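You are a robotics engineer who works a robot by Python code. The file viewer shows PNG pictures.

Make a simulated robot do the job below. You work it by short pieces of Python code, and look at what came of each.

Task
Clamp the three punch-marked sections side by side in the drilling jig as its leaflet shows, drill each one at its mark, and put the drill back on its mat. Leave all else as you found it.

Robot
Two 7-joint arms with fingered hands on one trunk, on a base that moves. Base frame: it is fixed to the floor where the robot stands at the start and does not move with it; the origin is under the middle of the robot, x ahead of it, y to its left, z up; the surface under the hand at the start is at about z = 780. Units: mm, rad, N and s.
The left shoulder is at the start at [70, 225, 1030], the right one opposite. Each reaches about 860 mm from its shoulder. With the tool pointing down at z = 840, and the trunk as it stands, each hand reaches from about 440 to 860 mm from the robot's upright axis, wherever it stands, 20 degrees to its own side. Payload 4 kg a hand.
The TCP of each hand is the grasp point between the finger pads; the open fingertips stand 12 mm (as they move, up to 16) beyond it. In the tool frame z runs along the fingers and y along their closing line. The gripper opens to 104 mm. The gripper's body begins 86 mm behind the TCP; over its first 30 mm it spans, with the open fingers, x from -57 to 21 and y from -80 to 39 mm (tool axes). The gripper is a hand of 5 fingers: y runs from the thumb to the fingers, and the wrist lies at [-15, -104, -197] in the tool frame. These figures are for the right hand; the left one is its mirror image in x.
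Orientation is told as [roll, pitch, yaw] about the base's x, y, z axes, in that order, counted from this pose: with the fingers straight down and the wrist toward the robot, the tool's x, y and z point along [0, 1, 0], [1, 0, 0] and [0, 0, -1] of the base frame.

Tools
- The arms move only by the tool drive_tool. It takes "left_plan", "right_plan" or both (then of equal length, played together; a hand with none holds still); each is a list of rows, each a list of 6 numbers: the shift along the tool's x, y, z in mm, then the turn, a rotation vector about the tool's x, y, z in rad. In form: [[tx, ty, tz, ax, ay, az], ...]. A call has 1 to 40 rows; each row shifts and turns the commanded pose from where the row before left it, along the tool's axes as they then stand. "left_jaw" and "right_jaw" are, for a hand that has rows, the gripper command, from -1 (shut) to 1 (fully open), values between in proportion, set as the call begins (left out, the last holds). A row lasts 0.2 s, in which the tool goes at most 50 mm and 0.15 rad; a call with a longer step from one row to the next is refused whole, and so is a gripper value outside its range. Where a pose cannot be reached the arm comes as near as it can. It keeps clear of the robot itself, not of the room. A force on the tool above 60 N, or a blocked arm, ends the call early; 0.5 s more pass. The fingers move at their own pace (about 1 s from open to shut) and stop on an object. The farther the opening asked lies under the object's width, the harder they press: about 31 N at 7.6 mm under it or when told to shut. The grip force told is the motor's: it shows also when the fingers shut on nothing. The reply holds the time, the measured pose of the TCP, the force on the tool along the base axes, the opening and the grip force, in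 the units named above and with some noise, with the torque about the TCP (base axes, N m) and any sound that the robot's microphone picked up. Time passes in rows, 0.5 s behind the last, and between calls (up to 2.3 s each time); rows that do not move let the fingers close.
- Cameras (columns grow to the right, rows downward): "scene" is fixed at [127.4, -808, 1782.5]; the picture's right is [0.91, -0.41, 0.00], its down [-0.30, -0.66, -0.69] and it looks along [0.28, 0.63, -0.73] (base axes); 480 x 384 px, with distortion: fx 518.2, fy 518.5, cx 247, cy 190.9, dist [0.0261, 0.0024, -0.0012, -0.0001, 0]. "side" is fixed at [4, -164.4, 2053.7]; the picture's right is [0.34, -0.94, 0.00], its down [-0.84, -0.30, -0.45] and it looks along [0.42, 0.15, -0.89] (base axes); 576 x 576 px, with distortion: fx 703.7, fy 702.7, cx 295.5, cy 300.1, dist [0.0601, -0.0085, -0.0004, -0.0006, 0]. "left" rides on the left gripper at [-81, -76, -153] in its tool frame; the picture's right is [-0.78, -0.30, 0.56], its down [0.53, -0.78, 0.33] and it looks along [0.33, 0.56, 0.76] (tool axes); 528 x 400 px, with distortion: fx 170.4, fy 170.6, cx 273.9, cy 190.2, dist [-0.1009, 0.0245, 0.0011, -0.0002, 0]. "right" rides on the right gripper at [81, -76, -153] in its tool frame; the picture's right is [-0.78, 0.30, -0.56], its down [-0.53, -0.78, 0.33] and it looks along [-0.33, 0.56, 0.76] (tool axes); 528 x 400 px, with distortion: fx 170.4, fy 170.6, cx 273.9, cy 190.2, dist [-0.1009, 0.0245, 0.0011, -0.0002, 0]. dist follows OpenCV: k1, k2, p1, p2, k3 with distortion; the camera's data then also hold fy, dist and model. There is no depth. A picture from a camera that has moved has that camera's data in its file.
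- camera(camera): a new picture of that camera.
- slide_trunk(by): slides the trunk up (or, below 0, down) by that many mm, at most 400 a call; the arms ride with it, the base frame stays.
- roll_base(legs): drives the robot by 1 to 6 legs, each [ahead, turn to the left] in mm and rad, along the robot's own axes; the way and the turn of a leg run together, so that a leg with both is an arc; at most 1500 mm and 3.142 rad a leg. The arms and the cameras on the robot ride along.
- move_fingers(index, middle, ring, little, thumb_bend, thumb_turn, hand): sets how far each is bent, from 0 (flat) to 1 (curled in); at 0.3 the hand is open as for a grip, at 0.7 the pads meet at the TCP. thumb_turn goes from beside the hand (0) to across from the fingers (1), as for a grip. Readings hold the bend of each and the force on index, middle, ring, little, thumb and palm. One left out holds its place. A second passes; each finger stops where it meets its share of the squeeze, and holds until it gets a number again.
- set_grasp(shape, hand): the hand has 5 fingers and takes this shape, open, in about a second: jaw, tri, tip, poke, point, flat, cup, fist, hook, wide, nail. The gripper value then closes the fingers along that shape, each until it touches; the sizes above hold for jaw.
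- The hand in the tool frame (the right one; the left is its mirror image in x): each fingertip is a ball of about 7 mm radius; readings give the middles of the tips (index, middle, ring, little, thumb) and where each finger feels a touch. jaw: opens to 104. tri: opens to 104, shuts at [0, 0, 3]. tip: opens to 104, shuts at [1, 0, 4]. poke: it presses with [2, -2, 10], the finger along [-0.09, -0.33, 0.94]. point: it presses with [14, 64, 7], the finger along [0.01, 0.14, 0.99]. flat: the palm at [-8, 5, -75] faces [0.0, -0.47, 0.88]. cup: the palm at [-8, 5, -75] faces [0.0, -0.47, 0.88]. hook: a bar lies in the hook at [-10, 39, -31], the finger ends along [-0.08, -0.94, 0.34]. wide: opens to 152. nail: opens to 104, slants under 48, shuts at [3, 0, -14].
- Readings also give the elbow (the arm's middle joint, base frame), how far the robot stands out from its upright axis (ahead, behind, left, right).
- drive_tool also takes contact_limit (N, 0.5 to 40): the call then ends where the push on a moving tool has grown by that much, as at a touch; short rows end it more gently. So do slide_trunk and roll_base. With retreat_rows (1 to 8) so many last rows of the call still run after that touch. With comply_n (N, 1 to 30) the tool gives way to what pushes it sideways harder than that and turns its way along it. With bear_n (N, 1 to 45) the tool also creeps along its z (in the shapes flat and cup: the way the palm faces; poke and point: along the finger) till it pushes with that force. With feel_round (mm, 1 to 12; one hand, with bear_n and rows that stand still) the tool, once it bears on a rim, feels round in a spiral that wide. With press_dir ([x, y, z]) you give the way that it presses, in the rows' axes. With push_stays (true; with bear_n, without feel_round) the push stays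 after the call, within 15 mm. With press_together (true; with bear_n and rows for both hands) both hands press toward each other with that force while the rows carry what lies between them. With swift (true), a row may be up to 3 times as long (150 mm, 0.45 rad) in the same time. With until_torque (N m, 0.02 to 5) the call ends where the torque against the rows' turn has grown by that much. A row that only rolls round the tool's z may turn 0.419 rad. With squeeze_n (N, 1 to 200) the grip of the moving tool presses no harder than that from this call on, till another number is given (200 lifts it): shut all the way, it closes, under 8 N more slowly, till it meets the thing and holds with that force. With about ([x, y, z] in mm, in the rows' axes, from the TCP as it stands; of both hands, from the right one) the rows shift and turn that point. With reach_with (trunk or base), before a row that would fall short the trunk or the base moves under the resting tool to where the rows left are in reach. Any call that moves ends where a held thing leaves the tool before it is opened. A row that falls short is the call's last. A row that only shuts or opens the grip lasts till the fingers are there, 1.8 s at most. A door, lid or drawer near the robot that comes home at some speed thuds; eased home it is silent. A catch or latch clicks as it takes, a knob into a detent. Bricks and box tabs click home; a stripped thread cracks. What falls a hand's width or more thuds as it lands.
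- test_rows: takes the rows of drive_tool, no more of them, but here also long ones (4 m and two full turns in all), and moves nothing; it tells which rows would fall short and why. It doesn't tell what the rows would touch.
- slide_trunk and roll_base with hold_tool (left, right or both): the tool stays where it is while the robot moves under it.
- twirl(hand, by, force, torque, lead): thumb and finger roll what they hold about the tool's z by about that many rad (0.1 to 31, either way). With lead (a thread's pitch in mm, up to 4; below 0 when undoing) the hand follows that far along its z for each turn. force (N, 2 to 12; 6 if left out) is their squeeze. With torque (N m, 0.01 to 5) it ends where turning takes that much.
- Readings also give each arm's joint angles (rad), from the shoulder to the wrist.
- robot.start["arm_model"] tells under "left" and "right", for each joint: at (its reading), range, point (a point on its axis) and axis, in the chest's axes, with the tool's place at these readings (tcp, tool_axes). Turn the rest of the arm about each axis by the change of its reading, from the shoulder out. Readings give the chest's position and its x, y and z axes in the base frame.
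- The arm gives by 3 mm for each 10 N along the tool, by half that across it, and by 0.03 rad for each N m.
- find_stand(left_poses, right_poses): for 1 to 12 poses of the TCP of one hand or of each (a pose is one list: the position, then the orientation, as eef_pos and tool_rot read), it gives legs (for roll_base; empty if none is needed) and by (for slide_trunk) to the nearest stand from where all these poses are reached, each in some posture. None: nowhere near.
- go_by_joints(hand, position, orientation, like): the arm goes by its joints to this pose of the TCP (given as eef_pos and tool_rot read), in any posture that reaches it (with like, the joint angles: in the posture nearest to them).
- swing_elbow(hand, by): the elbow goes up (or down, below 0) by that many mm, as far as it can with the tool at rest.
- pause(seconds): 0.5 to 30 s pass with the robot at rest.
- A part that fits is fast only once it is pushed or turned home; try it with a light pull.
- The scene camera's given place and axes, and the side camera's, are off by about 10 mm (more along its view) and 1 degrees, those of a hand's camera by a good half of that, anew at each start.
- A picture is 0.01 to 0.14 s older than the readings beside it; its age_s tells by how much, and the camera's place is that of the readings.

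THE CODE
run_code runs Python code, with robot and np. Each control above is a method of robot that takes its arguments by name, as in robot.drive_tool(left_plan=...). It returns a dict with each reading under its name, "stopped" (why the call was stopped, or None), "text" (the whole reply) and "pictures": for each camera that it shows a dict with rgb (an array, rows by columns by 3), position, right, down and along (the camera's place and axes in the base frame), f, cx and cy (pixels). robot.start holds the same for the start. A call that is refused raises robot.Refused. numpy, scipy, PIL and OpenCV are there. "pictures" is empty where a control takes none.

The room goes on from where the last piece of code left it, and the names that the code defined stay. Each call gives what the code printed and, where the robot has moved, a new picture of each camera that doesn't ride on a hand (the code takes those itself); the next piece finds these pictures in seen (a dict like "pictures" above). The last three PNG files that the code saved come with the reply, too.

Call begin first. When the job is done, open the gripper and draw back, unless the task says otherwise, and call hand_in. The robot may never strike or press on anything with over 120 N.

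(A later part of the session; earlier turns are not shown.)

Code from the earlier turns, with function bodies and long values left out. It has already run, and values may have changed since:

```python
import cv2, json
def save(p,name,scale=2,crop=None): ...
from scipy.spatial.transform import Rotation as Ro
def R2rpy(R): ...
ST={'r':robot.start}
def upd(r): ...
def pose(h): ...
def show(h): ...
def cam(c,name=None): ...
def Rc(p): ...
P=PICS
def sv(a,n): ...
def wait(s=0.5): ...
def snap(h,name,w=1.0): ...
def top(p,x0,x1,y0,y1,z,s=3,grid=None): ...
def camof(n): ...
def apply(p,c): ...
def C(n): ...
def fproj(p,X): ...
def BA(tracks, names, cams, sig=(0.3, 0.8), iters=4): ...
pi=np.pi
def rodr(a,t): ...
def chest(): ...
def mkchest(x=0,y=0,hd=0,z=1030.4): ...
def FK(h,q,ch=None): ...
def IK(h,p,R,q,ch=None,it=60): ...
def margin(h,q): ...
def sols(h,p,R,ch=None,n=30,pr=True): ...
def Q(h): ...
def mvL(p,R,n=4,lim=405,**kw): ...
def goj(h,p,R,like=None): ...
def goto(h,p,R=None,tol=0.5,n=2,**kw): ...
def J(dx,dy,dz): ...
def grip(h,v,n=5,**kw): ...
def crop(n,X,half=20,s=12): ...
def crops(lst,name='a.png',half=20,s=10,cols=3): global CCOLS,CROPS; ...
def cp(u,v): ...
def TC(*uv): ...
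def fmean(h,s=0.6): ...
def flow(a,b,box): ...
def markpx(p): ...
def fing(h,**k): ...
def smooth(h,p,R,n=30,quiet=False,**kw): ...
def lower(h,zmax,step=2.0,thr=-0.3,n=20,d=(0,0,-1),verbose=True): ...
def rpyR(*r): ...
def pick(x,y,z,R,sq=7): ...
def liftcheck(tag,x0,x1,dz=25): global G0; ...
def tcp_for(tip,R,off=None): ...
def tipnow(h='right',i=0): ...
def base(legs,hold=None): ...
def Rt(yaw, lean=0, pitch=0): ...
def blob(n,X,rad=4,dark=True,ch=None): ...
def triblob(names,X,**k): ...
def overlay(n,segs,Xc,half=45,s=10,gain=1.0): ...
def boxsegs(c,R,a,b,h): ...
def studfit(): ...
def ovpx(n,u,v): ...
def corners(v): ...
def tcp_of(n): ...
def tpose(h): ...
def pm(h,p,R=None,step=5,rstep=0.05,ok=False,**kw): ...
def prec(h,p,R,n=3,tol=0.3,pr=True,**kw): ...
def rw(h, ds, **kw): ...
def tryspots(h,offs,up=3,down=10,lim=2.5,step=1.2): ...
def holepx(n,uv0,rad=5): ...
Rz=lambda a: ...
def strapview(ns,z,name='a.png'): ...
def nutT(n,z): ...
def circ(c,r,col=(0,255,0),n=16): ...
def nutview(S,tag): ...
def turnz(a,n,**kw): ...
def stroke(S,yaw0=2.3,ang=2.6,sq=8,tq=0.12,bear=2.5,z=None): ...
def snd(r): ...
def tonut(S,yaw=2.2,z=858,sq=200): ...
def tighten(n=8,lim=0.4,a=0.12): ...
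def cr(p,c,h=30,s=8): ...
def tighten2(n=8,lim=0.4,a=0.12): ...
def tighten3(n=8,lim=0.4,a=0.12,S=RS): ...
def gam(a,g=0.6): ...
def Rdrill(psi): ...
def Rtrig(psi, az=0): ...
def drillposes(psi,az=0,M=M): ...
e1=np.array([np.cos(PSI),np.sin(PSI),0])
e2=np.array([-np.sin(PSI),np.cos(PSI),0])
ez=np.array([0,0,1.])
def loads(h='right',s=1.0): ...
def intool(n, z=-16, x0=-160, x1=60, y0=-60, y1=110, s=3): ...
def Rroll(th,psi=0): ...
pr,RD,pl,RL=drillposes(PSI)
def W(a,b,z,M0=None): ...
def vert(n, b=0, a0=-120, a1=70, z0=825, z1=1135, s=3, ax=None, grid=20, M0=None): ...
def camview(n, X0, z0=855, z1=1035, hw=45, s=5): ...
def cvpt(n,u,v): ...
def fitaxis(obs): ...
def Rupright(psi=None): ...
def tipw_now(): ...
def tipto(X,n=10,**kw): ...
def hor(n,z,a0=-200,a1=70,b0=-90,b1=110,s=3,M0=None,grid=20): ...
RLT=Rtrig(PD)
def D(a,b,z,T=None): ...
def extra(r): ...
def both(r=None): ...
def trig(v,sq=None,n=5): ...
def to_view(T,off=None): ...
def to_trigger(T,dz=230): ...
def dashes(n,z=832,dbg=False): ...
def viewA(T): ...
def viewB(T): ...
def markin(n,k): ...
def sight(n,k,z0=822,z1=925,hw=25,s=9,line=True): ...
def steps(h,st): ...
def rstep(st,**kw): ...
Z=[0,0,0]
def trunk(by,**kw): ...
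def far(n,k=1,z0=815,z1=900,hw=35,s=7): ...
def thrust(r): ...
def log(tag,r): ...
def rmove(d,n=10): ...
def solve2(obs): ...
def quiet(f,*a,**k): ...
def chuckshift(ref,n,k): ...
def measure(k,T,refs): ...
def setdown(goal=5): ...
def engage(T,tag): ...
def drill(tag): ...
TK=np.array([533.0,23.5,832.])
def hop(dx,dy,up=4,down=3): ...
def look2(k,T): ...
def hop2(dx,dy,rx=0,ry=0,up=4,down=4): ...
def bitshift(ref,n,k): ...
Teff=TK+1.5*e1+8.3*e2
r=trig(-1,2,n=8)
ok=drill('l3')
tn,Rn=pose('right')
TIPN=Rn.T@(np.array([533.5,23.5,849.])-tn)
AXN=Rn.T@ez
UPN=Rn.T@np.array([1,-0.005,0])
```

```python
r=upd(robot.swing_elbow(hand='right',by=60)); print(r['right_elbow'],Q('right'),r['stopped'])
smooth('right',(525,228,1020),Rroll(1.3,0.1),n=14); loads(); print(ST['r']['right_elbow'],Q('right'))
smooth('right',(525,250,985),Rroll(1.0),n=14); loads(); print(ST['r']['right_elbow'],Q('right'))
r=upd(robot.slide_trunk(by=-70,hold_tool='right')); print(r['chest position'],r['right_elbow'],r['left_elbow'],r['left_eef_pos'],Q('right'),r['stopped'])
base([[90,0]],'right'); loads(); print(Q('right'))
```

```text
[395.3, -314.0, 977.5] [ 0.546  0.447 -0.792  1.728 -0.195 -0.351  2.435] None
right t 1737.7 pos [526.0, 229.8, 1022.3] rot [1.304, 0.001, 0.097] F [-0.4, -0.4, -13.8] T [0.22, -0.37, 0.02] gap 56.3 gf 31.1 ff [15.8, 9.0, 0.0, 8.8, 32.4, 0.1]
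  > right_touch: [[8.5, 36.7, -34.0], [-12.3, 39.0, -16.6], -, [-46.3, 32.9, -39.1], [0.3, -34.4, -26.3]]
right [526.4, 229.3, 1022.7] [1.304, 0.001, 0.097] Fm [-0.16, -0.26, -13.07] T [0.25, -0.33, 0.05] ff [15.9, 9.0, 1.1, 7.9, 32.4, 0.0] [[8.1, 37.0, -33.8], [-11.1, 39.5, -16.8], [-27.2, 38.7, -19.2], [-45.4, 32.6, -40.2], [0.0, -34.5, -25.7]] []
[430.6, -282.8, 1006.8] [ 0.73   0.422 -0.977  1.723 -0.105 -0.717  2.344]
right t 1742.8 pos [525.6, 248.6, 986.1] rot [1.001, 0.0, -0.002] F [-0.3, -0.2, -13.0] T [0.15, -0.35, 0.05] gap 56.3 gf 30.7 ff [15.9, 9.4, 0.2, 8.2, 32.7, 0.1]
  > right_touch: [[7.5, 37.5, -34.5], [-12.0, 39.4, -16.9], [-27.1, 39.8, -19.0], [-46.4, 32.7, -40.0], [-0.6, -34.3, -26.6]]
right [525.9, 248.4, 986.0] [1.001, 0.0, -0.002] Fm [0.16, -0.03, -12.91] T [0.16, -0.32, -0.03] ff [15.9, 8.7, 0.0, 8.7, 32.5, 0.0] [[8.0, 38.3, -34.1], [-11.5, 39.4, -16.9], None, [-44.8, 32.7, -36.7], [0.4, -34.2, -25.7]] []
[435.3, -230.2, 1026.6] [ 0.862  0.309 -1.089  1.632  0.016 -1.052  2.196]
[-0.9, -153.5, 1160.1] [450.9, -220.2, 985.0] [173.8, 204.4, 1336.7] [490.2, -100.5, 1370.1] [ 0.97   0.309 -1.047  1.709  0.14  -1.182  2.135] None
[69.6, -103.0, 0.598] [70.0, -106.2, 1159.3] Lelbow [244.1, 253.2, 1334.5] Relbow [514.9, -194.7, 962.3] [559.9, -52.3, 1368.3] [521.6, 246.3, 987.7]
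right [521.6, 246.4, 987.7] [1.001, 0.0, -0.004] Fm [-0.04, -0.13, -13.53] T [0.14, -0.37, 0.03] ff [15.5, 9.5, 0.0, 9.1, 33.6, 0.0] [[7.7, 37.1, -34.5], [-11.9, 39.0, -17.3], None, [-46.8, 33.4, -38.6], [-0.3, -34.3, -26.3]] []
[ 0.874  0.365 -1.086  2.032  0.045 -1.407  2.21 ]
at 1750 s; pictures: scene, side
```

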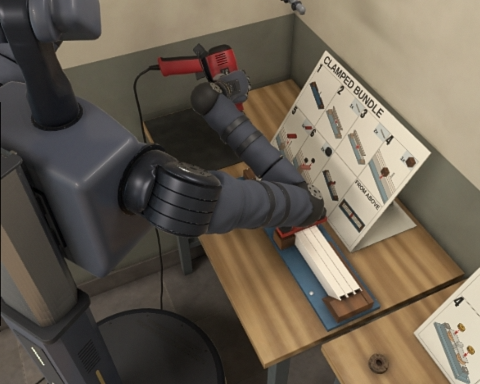

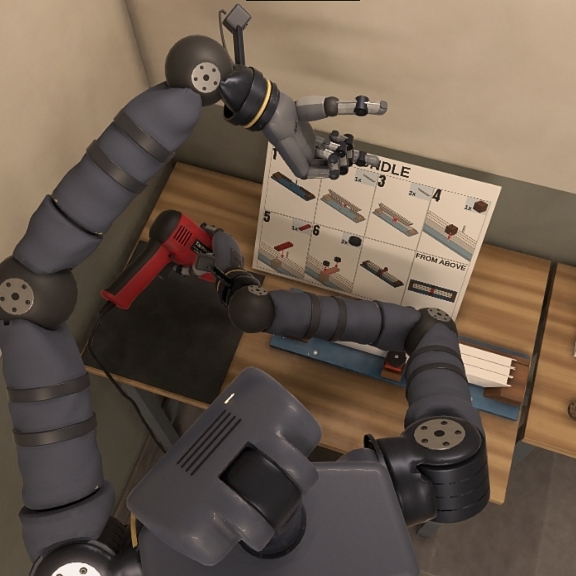

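```python
r=upd(robot.swing_elbow(hand='right',by=75)); print(r['right_elbow'],Q('right'),r['stopped'])
smooth('right',(528,270,925),Rroll(0.55),n=18); loads(); print(ST['r']['right_elbow'],Q('right'))
# final orientation: bit level and along -y, hand pitched only a little
def Rput(pitch):
    R0=Rt(0,0); a=R0@AXN; v=np.cross(a,[0,1,0]); R1=Ro.from_rotvec(v/np.linalg.norm(v)*np.arcsin(np.linalg.norm(v))).as_matrix()@R0
    return Ro.from_euler('y',pitch).as_matrix()@R1
RP=Rput(0.05); print(R2rpy(RP),'drill up',RP@UPN,'axis',RP@AXN)
PP=np.array([543,129,814.])-RP@TIPN; print(PP)
smooth('right',(PP[0],PP[1]-8,850),RP,n=20); loads(); print(ST['r']['right_elbow'],Q('right'))
p=snap('right','Rp1',0); save(p,'a.png',2); cam('side','sp1')
```

```text
[557.2, -199.6, 1039.3] [ 1.154  0.454 -1.386  2.032  0.155 -1.377  2.501] None
right t 1755.5 pos [528.8, 268.7, 923.3] rot [0.549, 0.003, -0.002] F [0.1, 0.3, -13.9] T [0.06, -0.3, -0.01] gap 56.4 gf 30.5 ff [16.0, 9.7, 1.2, 7.9, 32.8, 0.0]
  > right_touch: [[8.8, 36.7, -34.3], [-10.8, 30.5, -4.9], [-27.2, 39.1, -18.6], [-44.7, 32.1, -37.9], [0.6, -33.8, -27.0]]
right [528.7, 268.7, 923.3] [0.549, 0.003, 0.0] Fm [0.0, 0.19, -12.92] T [0.08, -0.32, 0.0] ff [16.2, 9.3, 0.0, 8.5, 32.6, 0.0] [[7.9, 36.8, -34.1], [-10.6, 31.0, -4.4], None, [-44.8, 31.6, -38.3], [1.1, -33.7, -26.9]] []
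[547.1, -129.8, 1064.9] [ 1.267  0.253 -1.452  1.728  0.473 -1.529  2.215]
[ 0.091  0.051 -0.033] drill up [0.978 0.    0.211] axis [ 0.  1. -0.]
[539.338 304.7   784.309]
right t 1761.0 pos [537.8, 297.3, 849.3] rot [0.095, 0.046, -0.029] F [-0.3, 0.4, -12.7] T [-0.03, -0.25, 0.03] gap 56.9 gf 31.3 ff [16.2, 9.2, 1.0, 8.3, 33.4, 0.0]
  > right_touch: [[9.5, 37.8, -33.3], [-9.6, 31.5, -4.7], [-26.7, 39.8, -18.5], [-45.1, 31.8, -38.3], [1.1, -34.5, -27.7]]
right [537.9, 297.3, 849.2] [0.088, 0.051, -0.03] Fm [0.11, 0.21, -12.85] T [-0.08, -0.25, 0.05] ff [16.2, 9.4, 0.8, 8.5, 33.3, 0.0] [[9.7, 37.3, -33.8], [-10.4, 30.8, -5.0], [-27.0, 38.8, -19.1], [-44.9, 31.7, -37.9], [1.2, -34.4, -27.7]] []
[486.6, -36.3, 1072.5] [ 1.297 -0.077 -1.51   1.114  0.691 -1.6    1.854]
at 1762 s; pictures: scene, side, a.png
```

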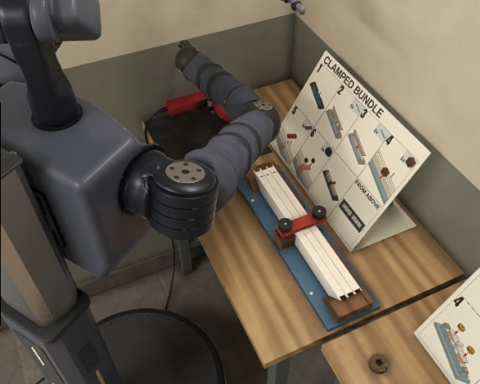

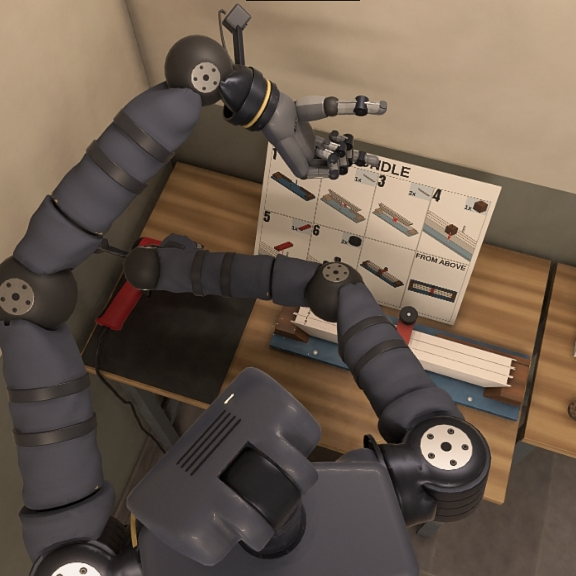

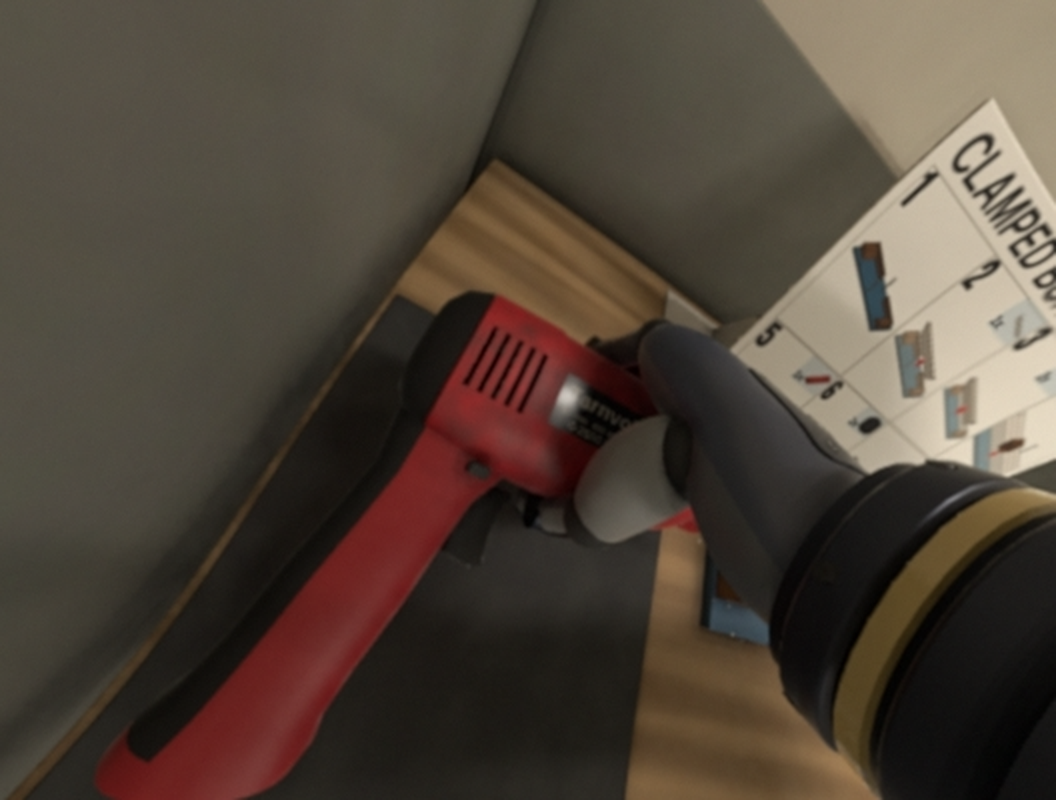

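```python
sv(np.hstack([gam(top(C('Rp1'),360,620,240,430,z,3,grid=20)) for z in (879,852)]),'a.png')
smooth('right',(PP[0],PP[1]-3,815),RP,n=10,contact_limit=3); loads()
for i in range(14):
    r=upd(robot.drive_tool(right_plan=steps('right',[[0,0,-1]]*2+[Z]*3)))
    print(r['right_eef_pos'],r['right_mean force'],r['right_torque'],r['right_finger forces'],r['stopped'],extra(r))
    if r['right_mean force'][2]>-7 or r['stopped']: break
print(r['right_touch'],r['right_fingertips'])
p=snap('right','Rp2',0); save(p,'b.png',2)
```

```text
right t 1765.3 pos [538.6, 301.7, 814.2] rot [0.092, 0.051, -0.032] F [-1.4, 0.6, -11.9] T [0.03, -0.02, 0.13] gap 55.7 gf 31.6 ff [12.8, 10.0, 0.0, 9.7, 31.6, 0.0]
  > right_touch: [[7.0, 39.4, -16.1], [-10.7, 39.2, -16.5], -, [-44.3, 32.4, -38.2], [0.6, -34.5, -27.5]]
right [538.7, 301.6, 814.1] [0.092, 0.051, -0.032] Fm [-1.53, -0.3, -11.92] T [0.07, 0.0, 0.11] ff [13.2, 10.1, 0.4, 8.9, 32.0, 0.0] [[7.9, 39.3, -17.4], [-10.6, 38.9, -17.3], [-27.8, 38.8, -18.9], [-45.2, 32.1, -37.7], [0.9, -33.1, -27.0]] []
[540.5, 301.6, 811.4] [-1.2, -0.03, -11.79] [0.08, 0.06, 0.13] [13.6, 10.4, 0.6, 8.1, 31.7, 0.0] None []
[540.5, 303.0, 810.9] [-0.91, -0.38, -11.57] [0.03, 0.07, 0.08] [14.2, 10.3, 0.0, 8.5, 31.7, 0.1] None []
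[540.6, 301.7, 810.2] [-0.7, -0.15, -11.02] [0.07, 0.11, 0.12] [14.5, 10.2, 0.4, 8.7, 31.8, 0.1] None []
[540.1, 302.4, 807.3] [-0.47, -0.37, -11.2] [0.09, 0.17, 0.07] [14.8, 10.3, 0.1, 8.8, 31.3, 0.0] None []
[541.6, 302.0, 806.8] [-0.14, -0.14, -10.3] [0.14, 0.25, 0.06] [14.7, 10.3, 0.5, 8.7, 31.2, 0.0] None []
[540.3, 302.9, 803.2] [0.29, -0.27, -10.3] [0.13, 0.26, 0.05] [14.6, 10.6, 0.0, 9.1, 30.4, 0.0] None []
[541.8, 301.7, 802.7] [-1.2, 0.22, -8.7] [0.23, 0.36, 0.06] [13.6, 11.4, 0.0, 9.0, 30.5, 0.0] None []
[542.0, 302.7, 800.5] [-1.15, 0.31, -8.66] [0.31, 0.46, 0.05] [13.9, 11.5, 0.6, 8.6, 30.4, 0.0] None []
[541.3, 301.0, 799.6] [0.04, -0.16, -6.94] [0.42, 0.62, 0.09] [13.2, 11.8, 0.1, 9.9, 29.4, 0.1] None []
[[7.1, 38.8, -19.6], [-11.1, 38.8, -16.1], None, [-45.6, 32.3, -39.5], [1.2, -33.5, -24.9]] [[5.8, 43.5, 6.2], [-10.7, 28.3, 3.6], [-28.1, 36.1, -0.1], [-42.1, 39.0, -12.5], [-0.2, -30.0, 1.1]]
at 1780 s; pictures: scene, side, a.png, b.png
```

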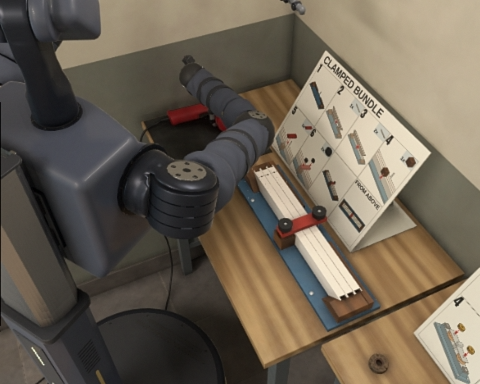

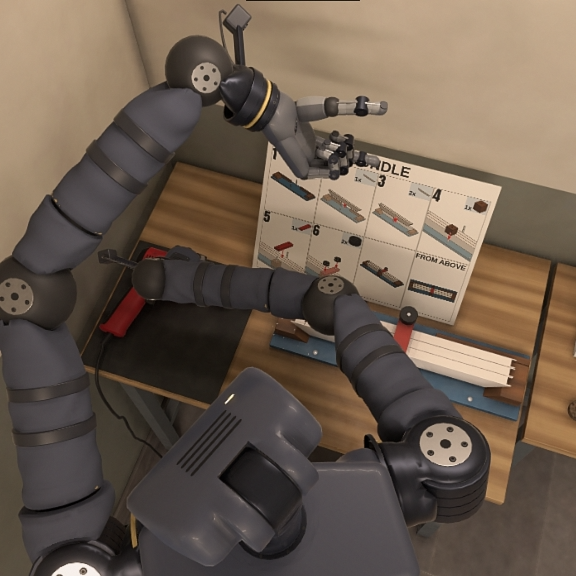

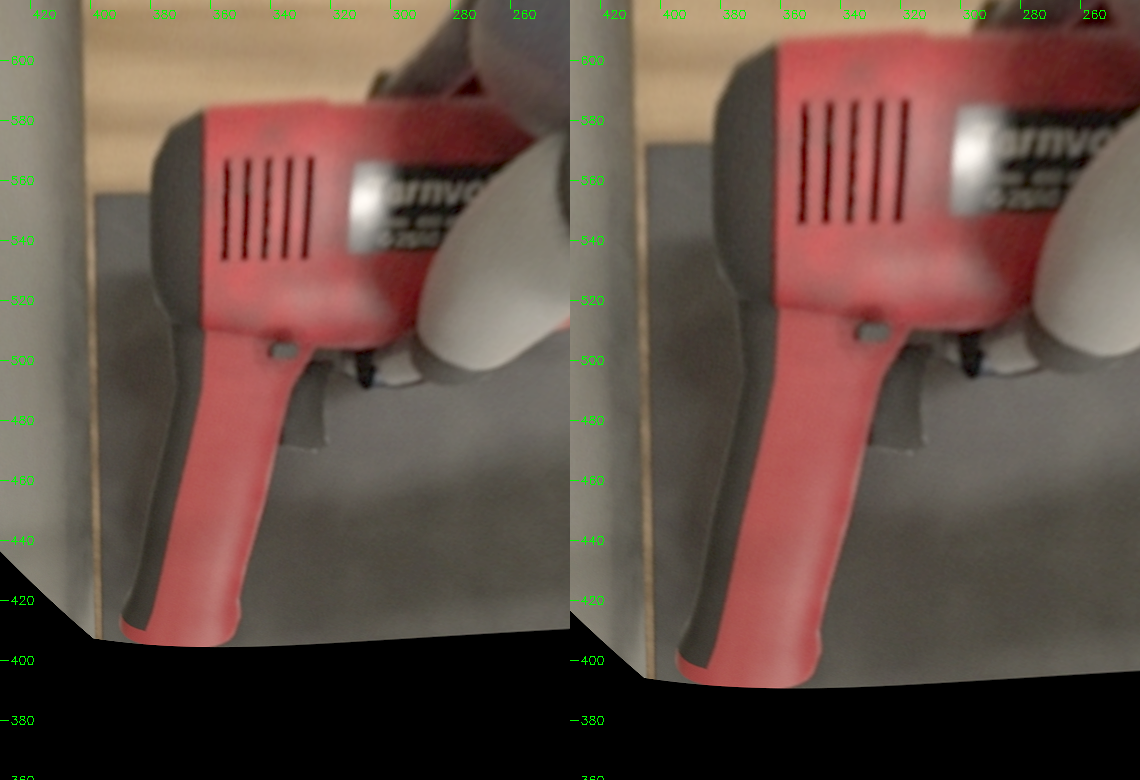

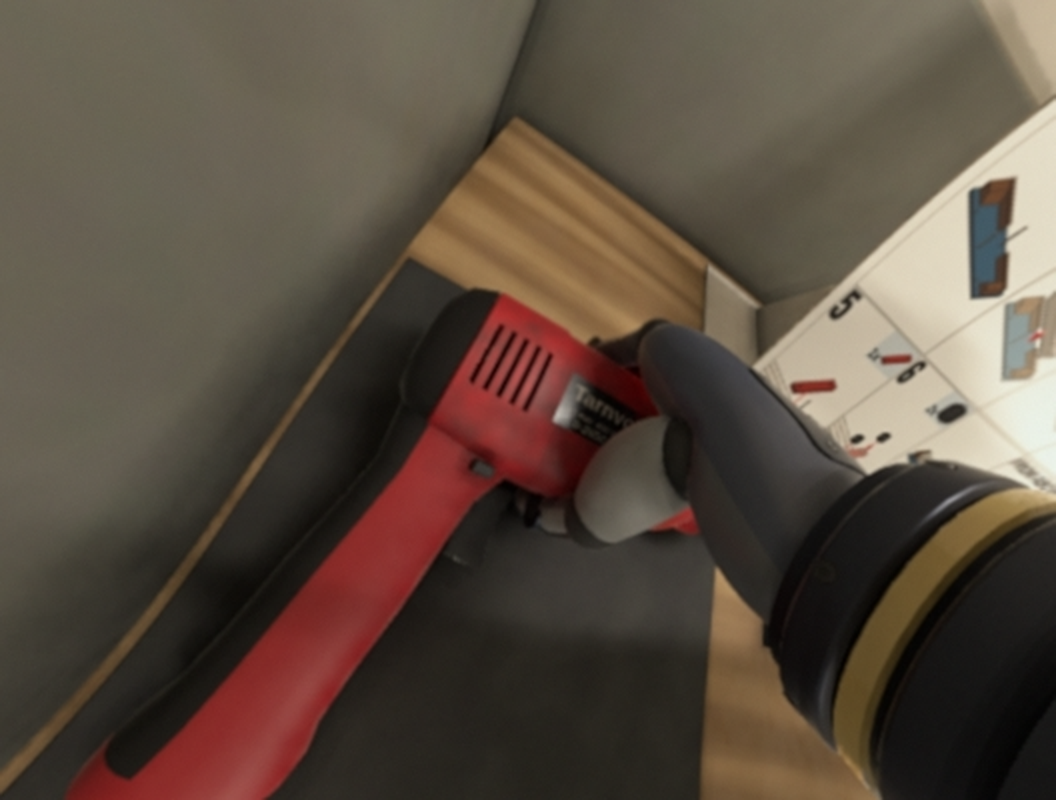

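```python
def ease(v,sq=None,n=4):
    kw={} if sq is None else dict(squeeze_n=sq)
    r=upd(robot.drive_tool(right_plan=[[0]*6]*n,right_jaw=v,**kw))
    print(v,sq,r['right_eef_pos'],'F',r.get('right_mean force',r['right_force']),r['right_torque'],'gap',r['right_finger_gap'],r['right_finger forces'],r['stopped'],extra(r)); return r
for sq in (22,16,12,9,6):
    r=ease(-1,sq)
    if r.get('right_mean force',r['right_force'])[2]>-2.5: break
g=r['right_finger_gap']
while g<82:
    g+=4; r=ease(g/52-1)
p=snap('right','Rp3',0.5); save(p,'a.png',2); print(r.get('right_touch'))
sv(np.hstack([gam(top(C(n),360,620,240,430,814,3,grid=20)) for n in ('Rg3','Rp3')]),'b.png')
```

```text
-1 22 [541.4, 300.9, 799.5] F [0.09, -0.36, -7.12] [0.39, 0.63, 0.1] gap 58.1 [8.1, 9.9, 0.0, 8.5, 20.7, 0.0] None []
-1 16 [541.6, 300.7, 799.4] F [-0.05, -0.74, -7.63] [0.32, 0.53, 0.14] gap 58.6 [3.6, 7.5, 0.0, 7.9, 14.0, 0.0] None []
-1 12 [541.4, 301.0, 799.1] F [0.69, -0.86, -8.15] [0.22, 0.28, 0.18] gap 61.8 [0.9, 7.7, 0.1, 9.0, 10.8, 0.1] None []
-1 9 [542.4, 301.2, 799.1] F [-0.26, 0.04, -8.79] [0.14, 0.16, 0.06] gap 62.7 [0.3, 8.3, 0.1, 5.8, 7.1, 0.1] None []
-1 6 [542.1, 301.1, 799.1] F [-0.8, 0.17, -8.79] [0.1, -0.02, 0.0] gap 66.7 [0.1, 9.5, 0.0, 1.7, 4.6, 0.0] None []
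0.35961538461538467 None [540.2, 301.0, 799.0] F [-2.08, 0.08, -2.49] [-0.01, -0.09, 0.08] gap 64.6 [0.8, 14.8, 0.1, 1.6, 3.9, 0.0] None []
0.43653846153846154 None [540.7, 300.6, 799.5] F [-1.7, 0.92, 1.41] [-0.06, -0.15, 0.03] gap 67.5 [0.5, 2.4, 0.1, 0.0, 2.4, 0.0] None []
0.5134615384615384 None [542.4, 301.8, 798.2] F [-0.13, 0.04, 1.44] [-0.03, -0.1, -0.02] gap 80.2 [0.0, 1.4, 0.0, 0.1, 0.0, 0.0] None []
0.5903846153846155 None [541.3, 301.3, 797.7] F [0.51, 0.64, 1.66] [-0.04, -0.1, 0.01] gap 82.9 [0.1, 2.8, 0.0, 0.0, 0.1, 0.0] None []
[None, [-16.0, 48.9, 13.0], None, None, None]
at 1795 s; pictures: scene, side, a.png, b.png
```

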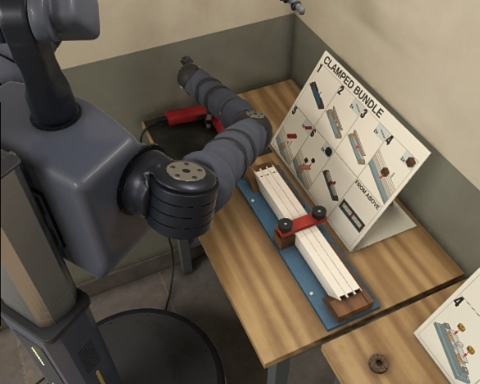

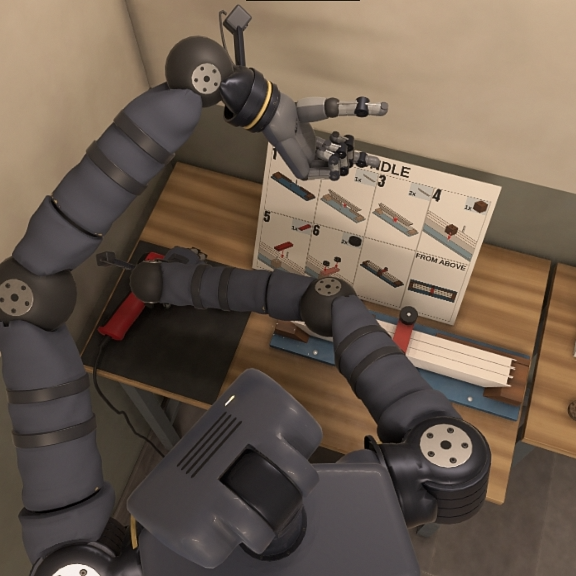

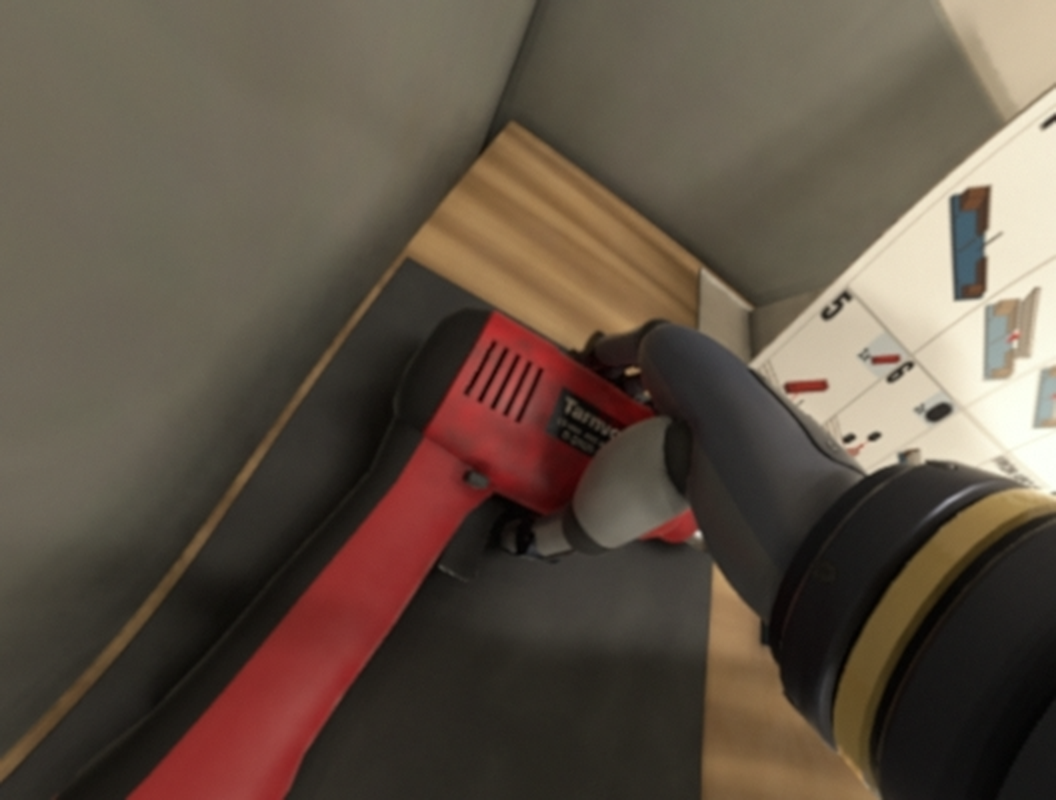

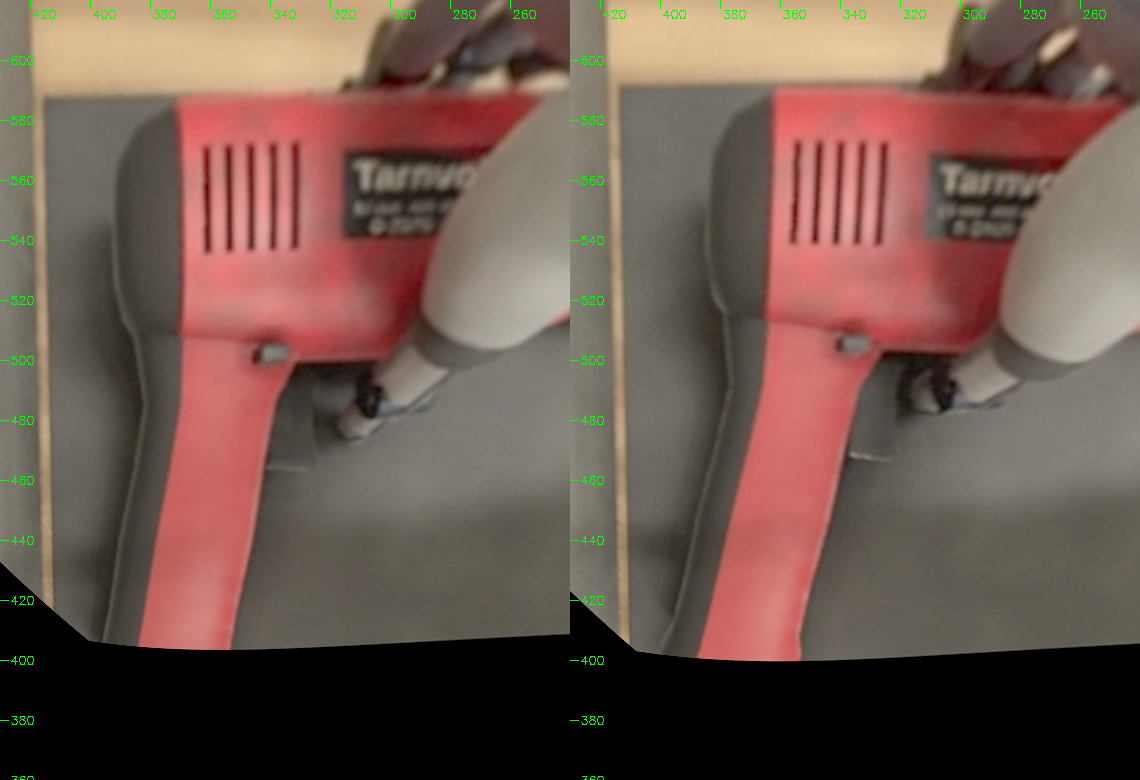

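```python
r=upd(robot.drive_tool(right_plan=[[0,0,-1.5,0,0,0]]*2+[[0]*6]*2)); show('right')
ease(1,200)
r=upd(robot.drive_tool(right_plan=[[0,0,-6,0,0,0]]*14,contact_limit=4)); show('right')
if not r['stopped']:
    smooth('right',(540,250,925),Rt(0.4,0),n=12); print(ST['r']['right_elbow'])
    p=snap('right','Rq1'); save(p,'a.png',2)
    smooth('right',(530,40,960),Rt(0.6,0),n=16); print(ST['r']['right_elbow'])
    p=snap('right','Rq2'); save(p,'b.png',2)
```

```text
right t 1796.3 pos [542.3, 301.4, 798.3] rot [0.094, 0.049, -0.038] F [-0.2, -0.5, 0.1] T [-0.03, 0.01, -0.02] gap 82.9 gf 0.2 ff [0.1, 0.1, 0.1, 0.0, 0.0, 0.0]
1 200 [541.9, 301.6, 798.9] F [0.05, -0.32, 0.77] [-0.02, -0.07, -0.01] gap 96.0 [0.0, 1.2, 0.0, 0.0, 0.0, 0.1] None []
right t 1805.9 pos [544.8, 293.7, 882.2] rot [0.094, 0.051, -0.035] F [0.4, 0.1, 0.4] T [0.0, 0.0, -0.01] gap 96.0 gf 0.1 ff [0.1, 0.0, 0.0, 0.1, 0.1, 0.0]
right t 1808.8 pos [540.7, 249.6, 925.9] rot [0.002, -0.006, 0.397] F [0.8, -0.2, -0.5] T [0.02, -0.05, 0.03] gap 96.0 gf 0.1 ff [0.0, 0.0, 0.1, 0.0, 0.0, 0.0]
[546.7, -100.3, 1115.3]
right t 1814.4 pos [531.5, 42.5, 960.8] rot [-0.003, 0.004, 0.603] F [-0.3, 1.1, 0.3] T [0.04, -0.05, 0.02] gap 96.0 gf 0.1 ff [0.1, 0.0, 0.1, 0.0, 0.0, 0.1]
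[577.5, -311.3, 1132.4]
at 1816 s; pictures: scene, side, a.png, b.png
```

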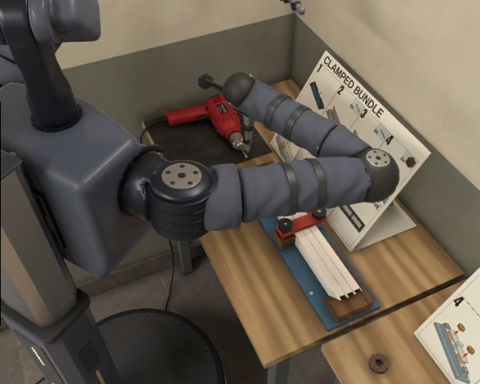

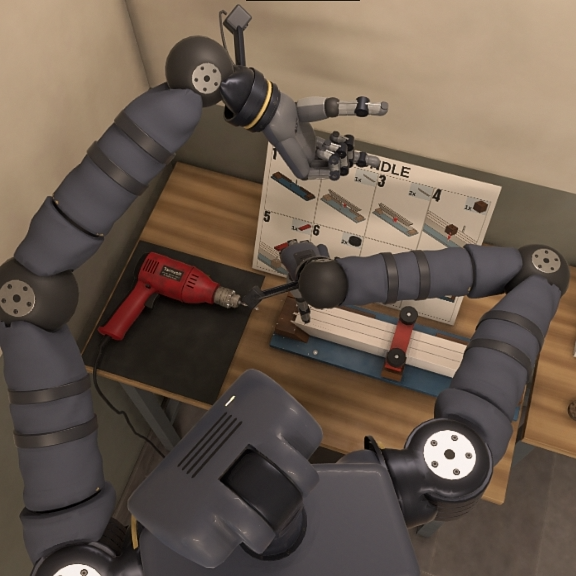

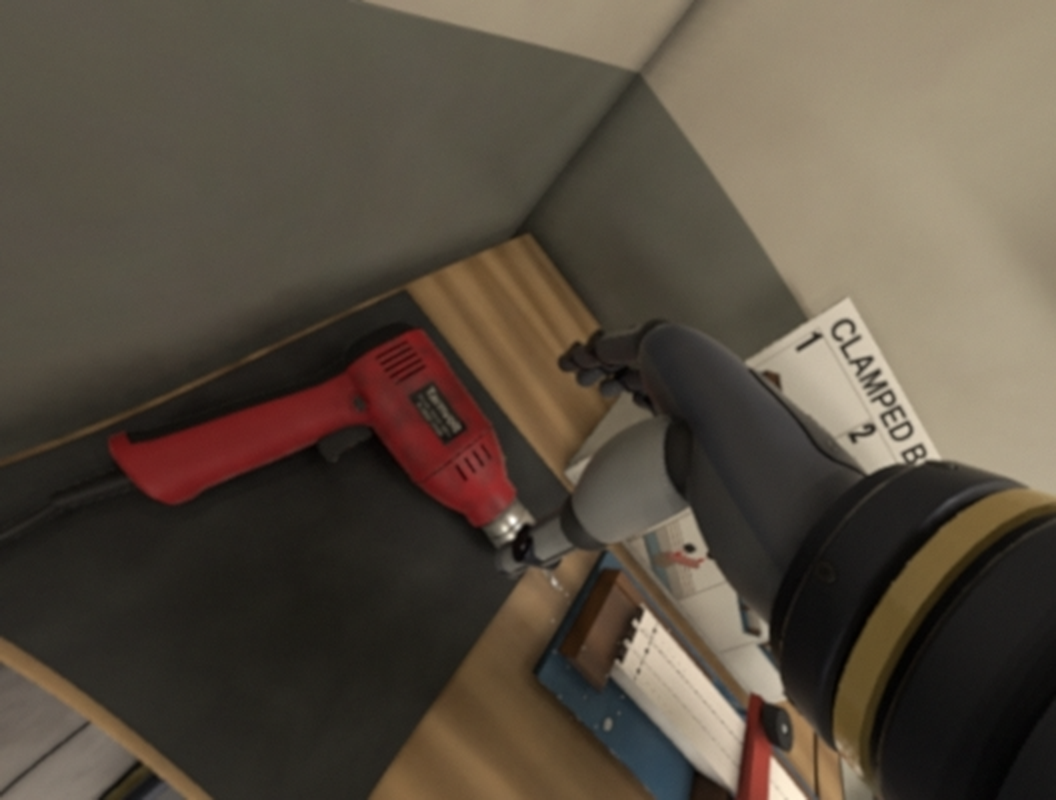

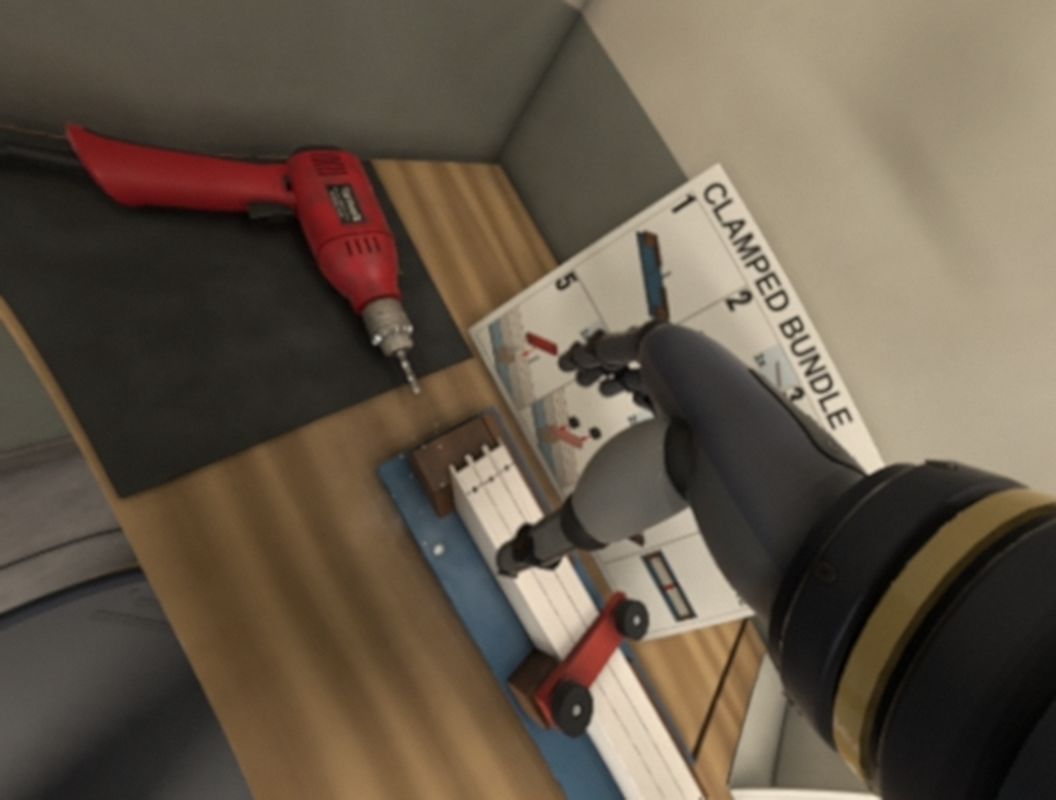

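```python
snap('right','Rq3',1.0)
a=[gam(top(C(n),500,590,110,250,814,4)) for n in ('Rq2','Rq3')]
smooth('right',(530,-120,1030),Rt(0.5,0),n=12)
r=upd(robot.set_grasp(shape='jaw',hand='left')); r=upd(robot.drive_tool(left_plan=[[0]*6]*5,right_plan=[[0]*6]*5,left_jaw=1,right_jaw=1,squeeze_n=200))
base([[-88,0]])
base([[0,-0.3]])
wait(1); cam('side','sz'); cam('scene','cz'); show('left'); show('right'); print(ST['r']['text'].split('\n')[-3:])
sv(np.vstack(a),'a.png')
sv(np.vstack([top(C(n),320,860,-480,450,800,1.5,grid=50) for n in ('sm2','sz')]),'b.png')
sv(np.hstack([cv2.resize(P[n]['rgb'],None,fx=1.6,fy=1.6,interpolation=cv2.INTER_CUBIC) for n in ('c1','cz')]),'c.png')
```

```text
right t 1821.2 pos [530.6, -60.9, 1004.5] rot [-0.004, 0.005, 0.542] F [-0.1, -1.1, -0.5] T [0.01, 0.01, 0.03] gap 96.0 gf 0.0 ff [0.1, 0.0, 0.0, 0.0, 0.1, 0.1]
  > right hand out of reach, approached as far as the arm can: row 8 (row 8: joint 4 at its end (1 is at the shoulder); short by 23.0 mm and 0.017 rad)
[-5.4, -160.1, 0.598] [-1.3, -156.3, 1160.2] Lelbow [172.1, 202.2, 1332.7] Relbow [468.2, -469.9, 1161.1] [490.6, -99.9, 1366.1] [460.8, -109.1, 1002.5]
[-7.4, -160.4, 0.301] [-4.6, -158.9, 1158.9] Lelbow [269.9, 132.9, 1332.2] Relbow [355.2, -595.1, 1160.1] [480.9, -249.3, 1369.5] [451.4, -248.5, 1004.5]
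left t 1828.5 pos [482.1, -247.9, 1368.7] rot [-0.256, 1.57, 1.267] F [0.9, 0.3, -0.7] T [0.01, -0.03, 0.0] gap 97.9 gf 0.0 ff [0.0, 0.0, 0.0, 0.0, 0.1, 0.1]
right t 1828.5 pos [451.5, -248.0, 1004.6] rot [-0.003, 0.005, 0.245] F [-0.4, -0.1, 0.1] T [0.02, -0.01, 0.0] gap 96.0 gf 0.0 ff [0.1, 0.0, 0.0, 0.1, 0.1, 0.0]
['chest position: [-5.1, -158.5, 1161.2]', 'chest axes: [[0.9545, 0.2984, -0.0001], [-0.2984, 0.9545, 0.0002], [0.0002, -0.0002, 1.0]]', 'stops so far: 1']
at 1829 s; pictures: scene, side, a.png, b.png, c.png
```

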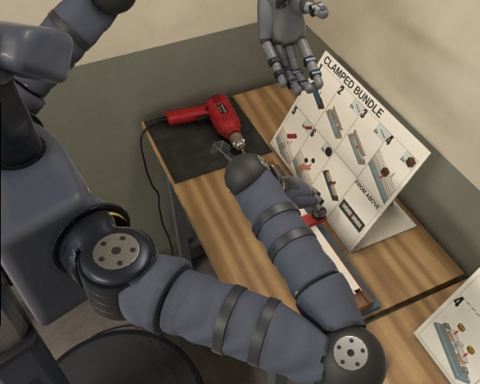

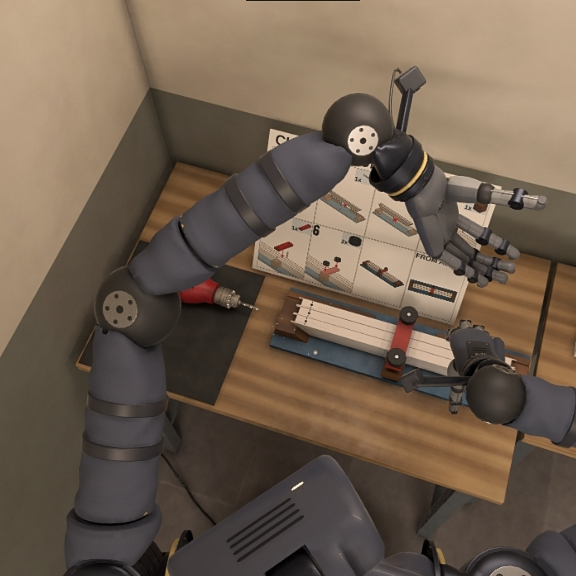

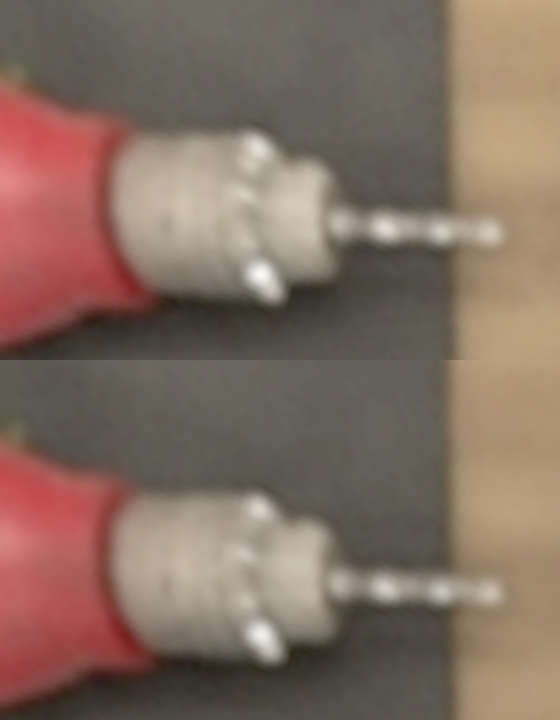

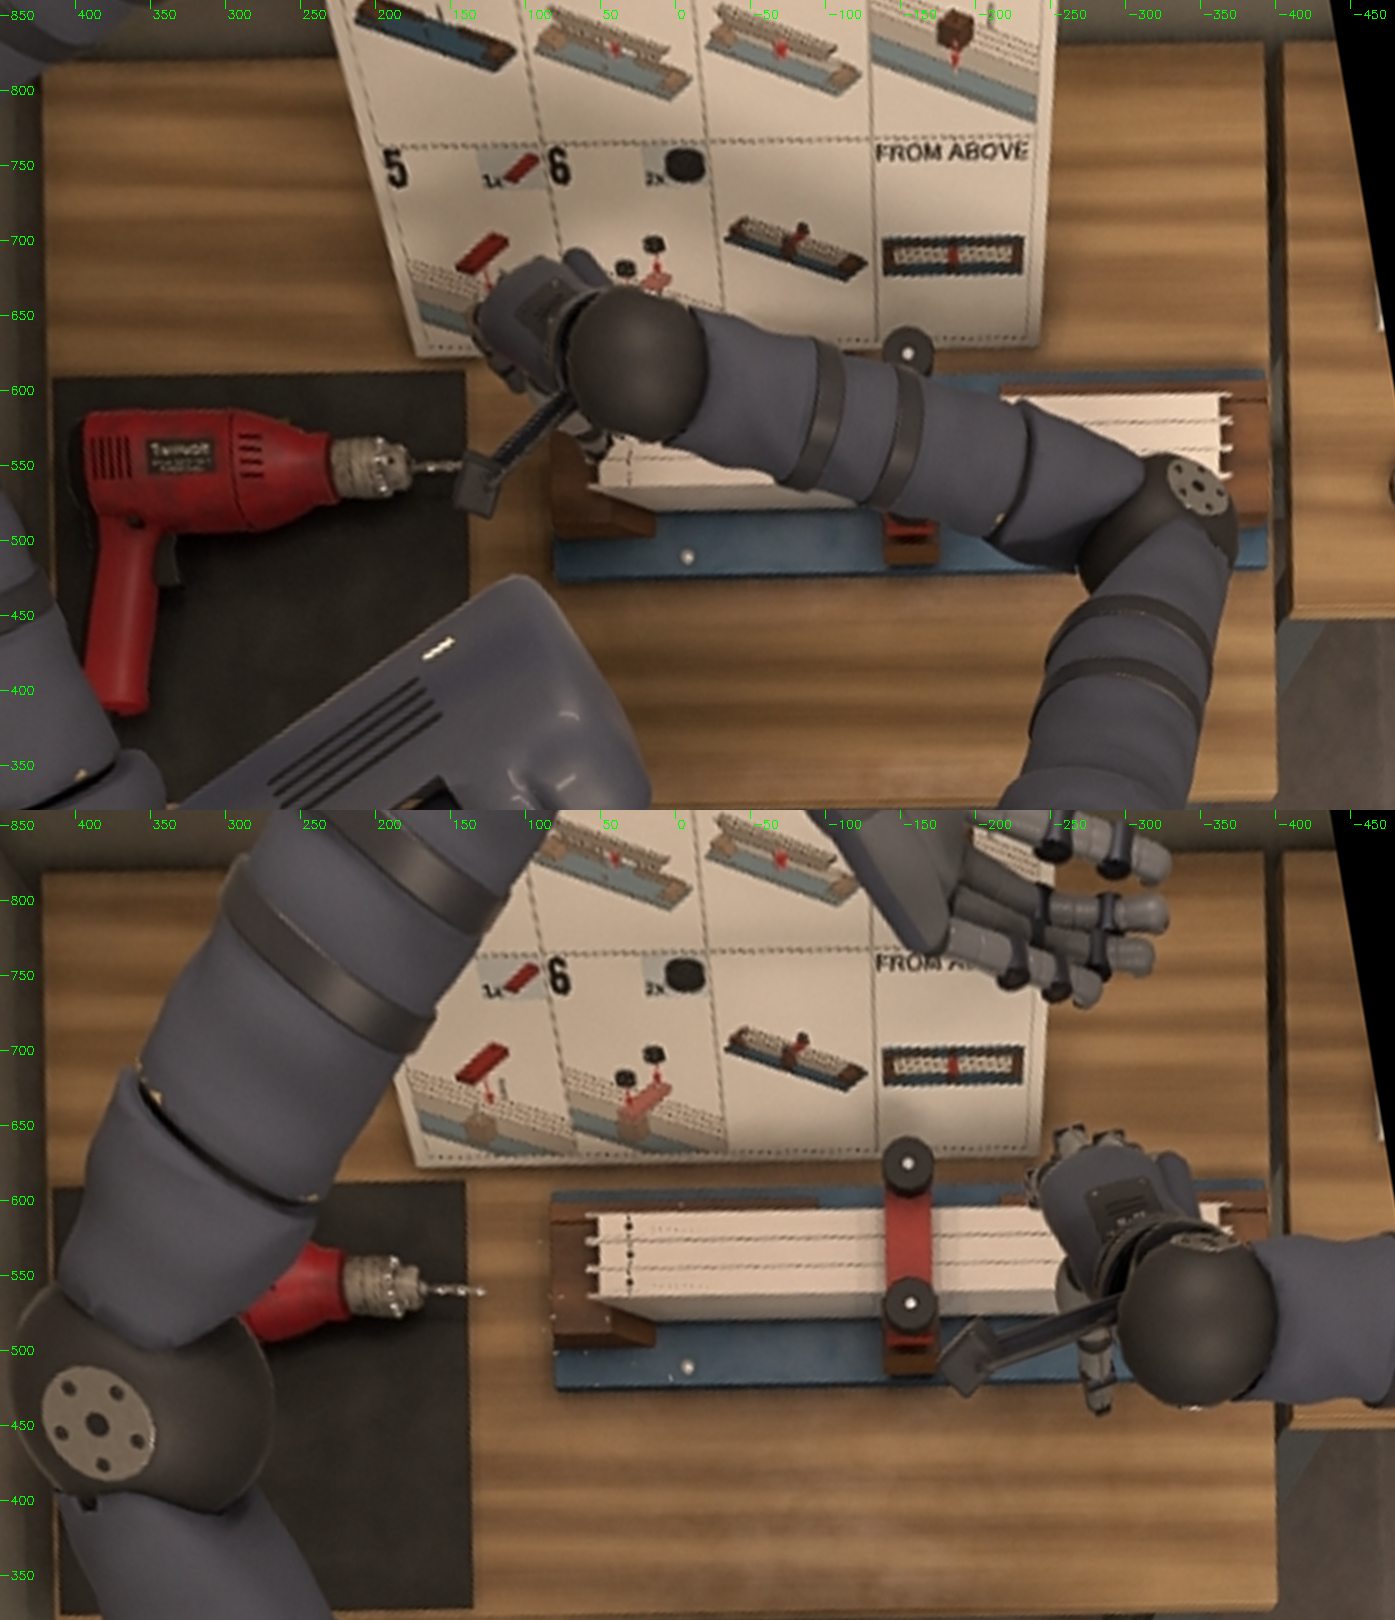

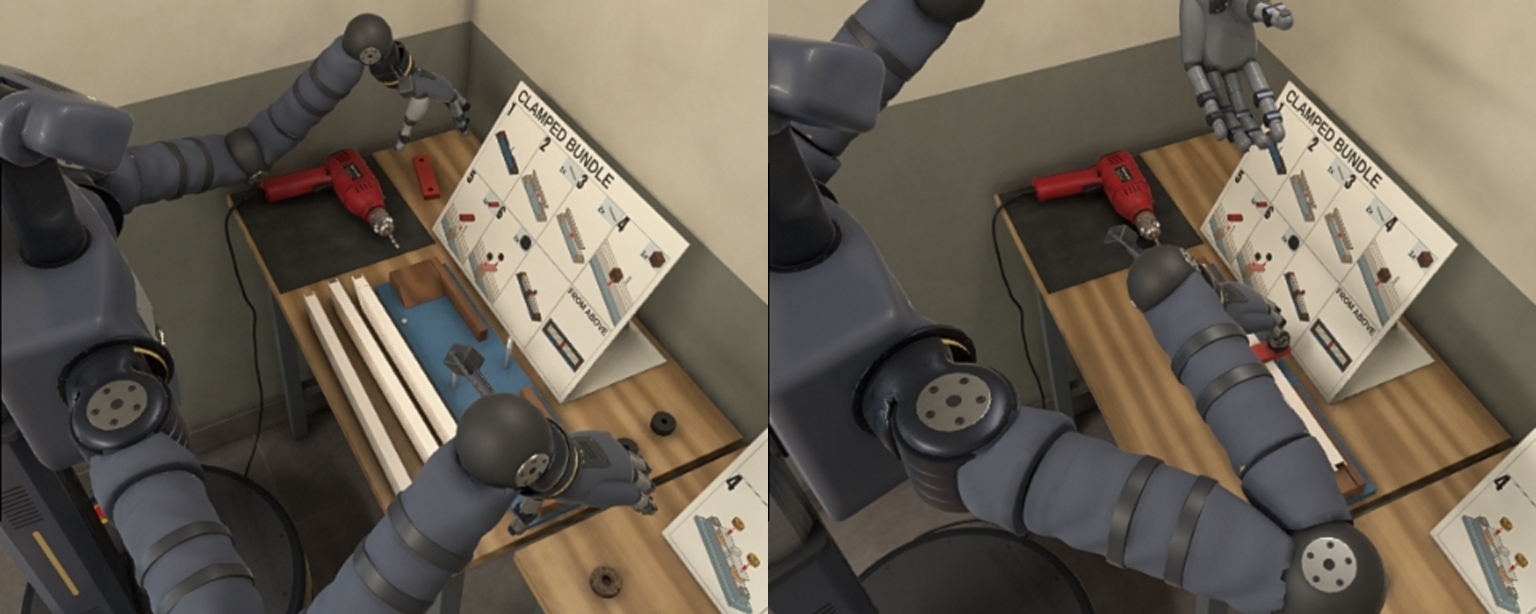

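Request:
hand_in()

```text
Handed in.
```

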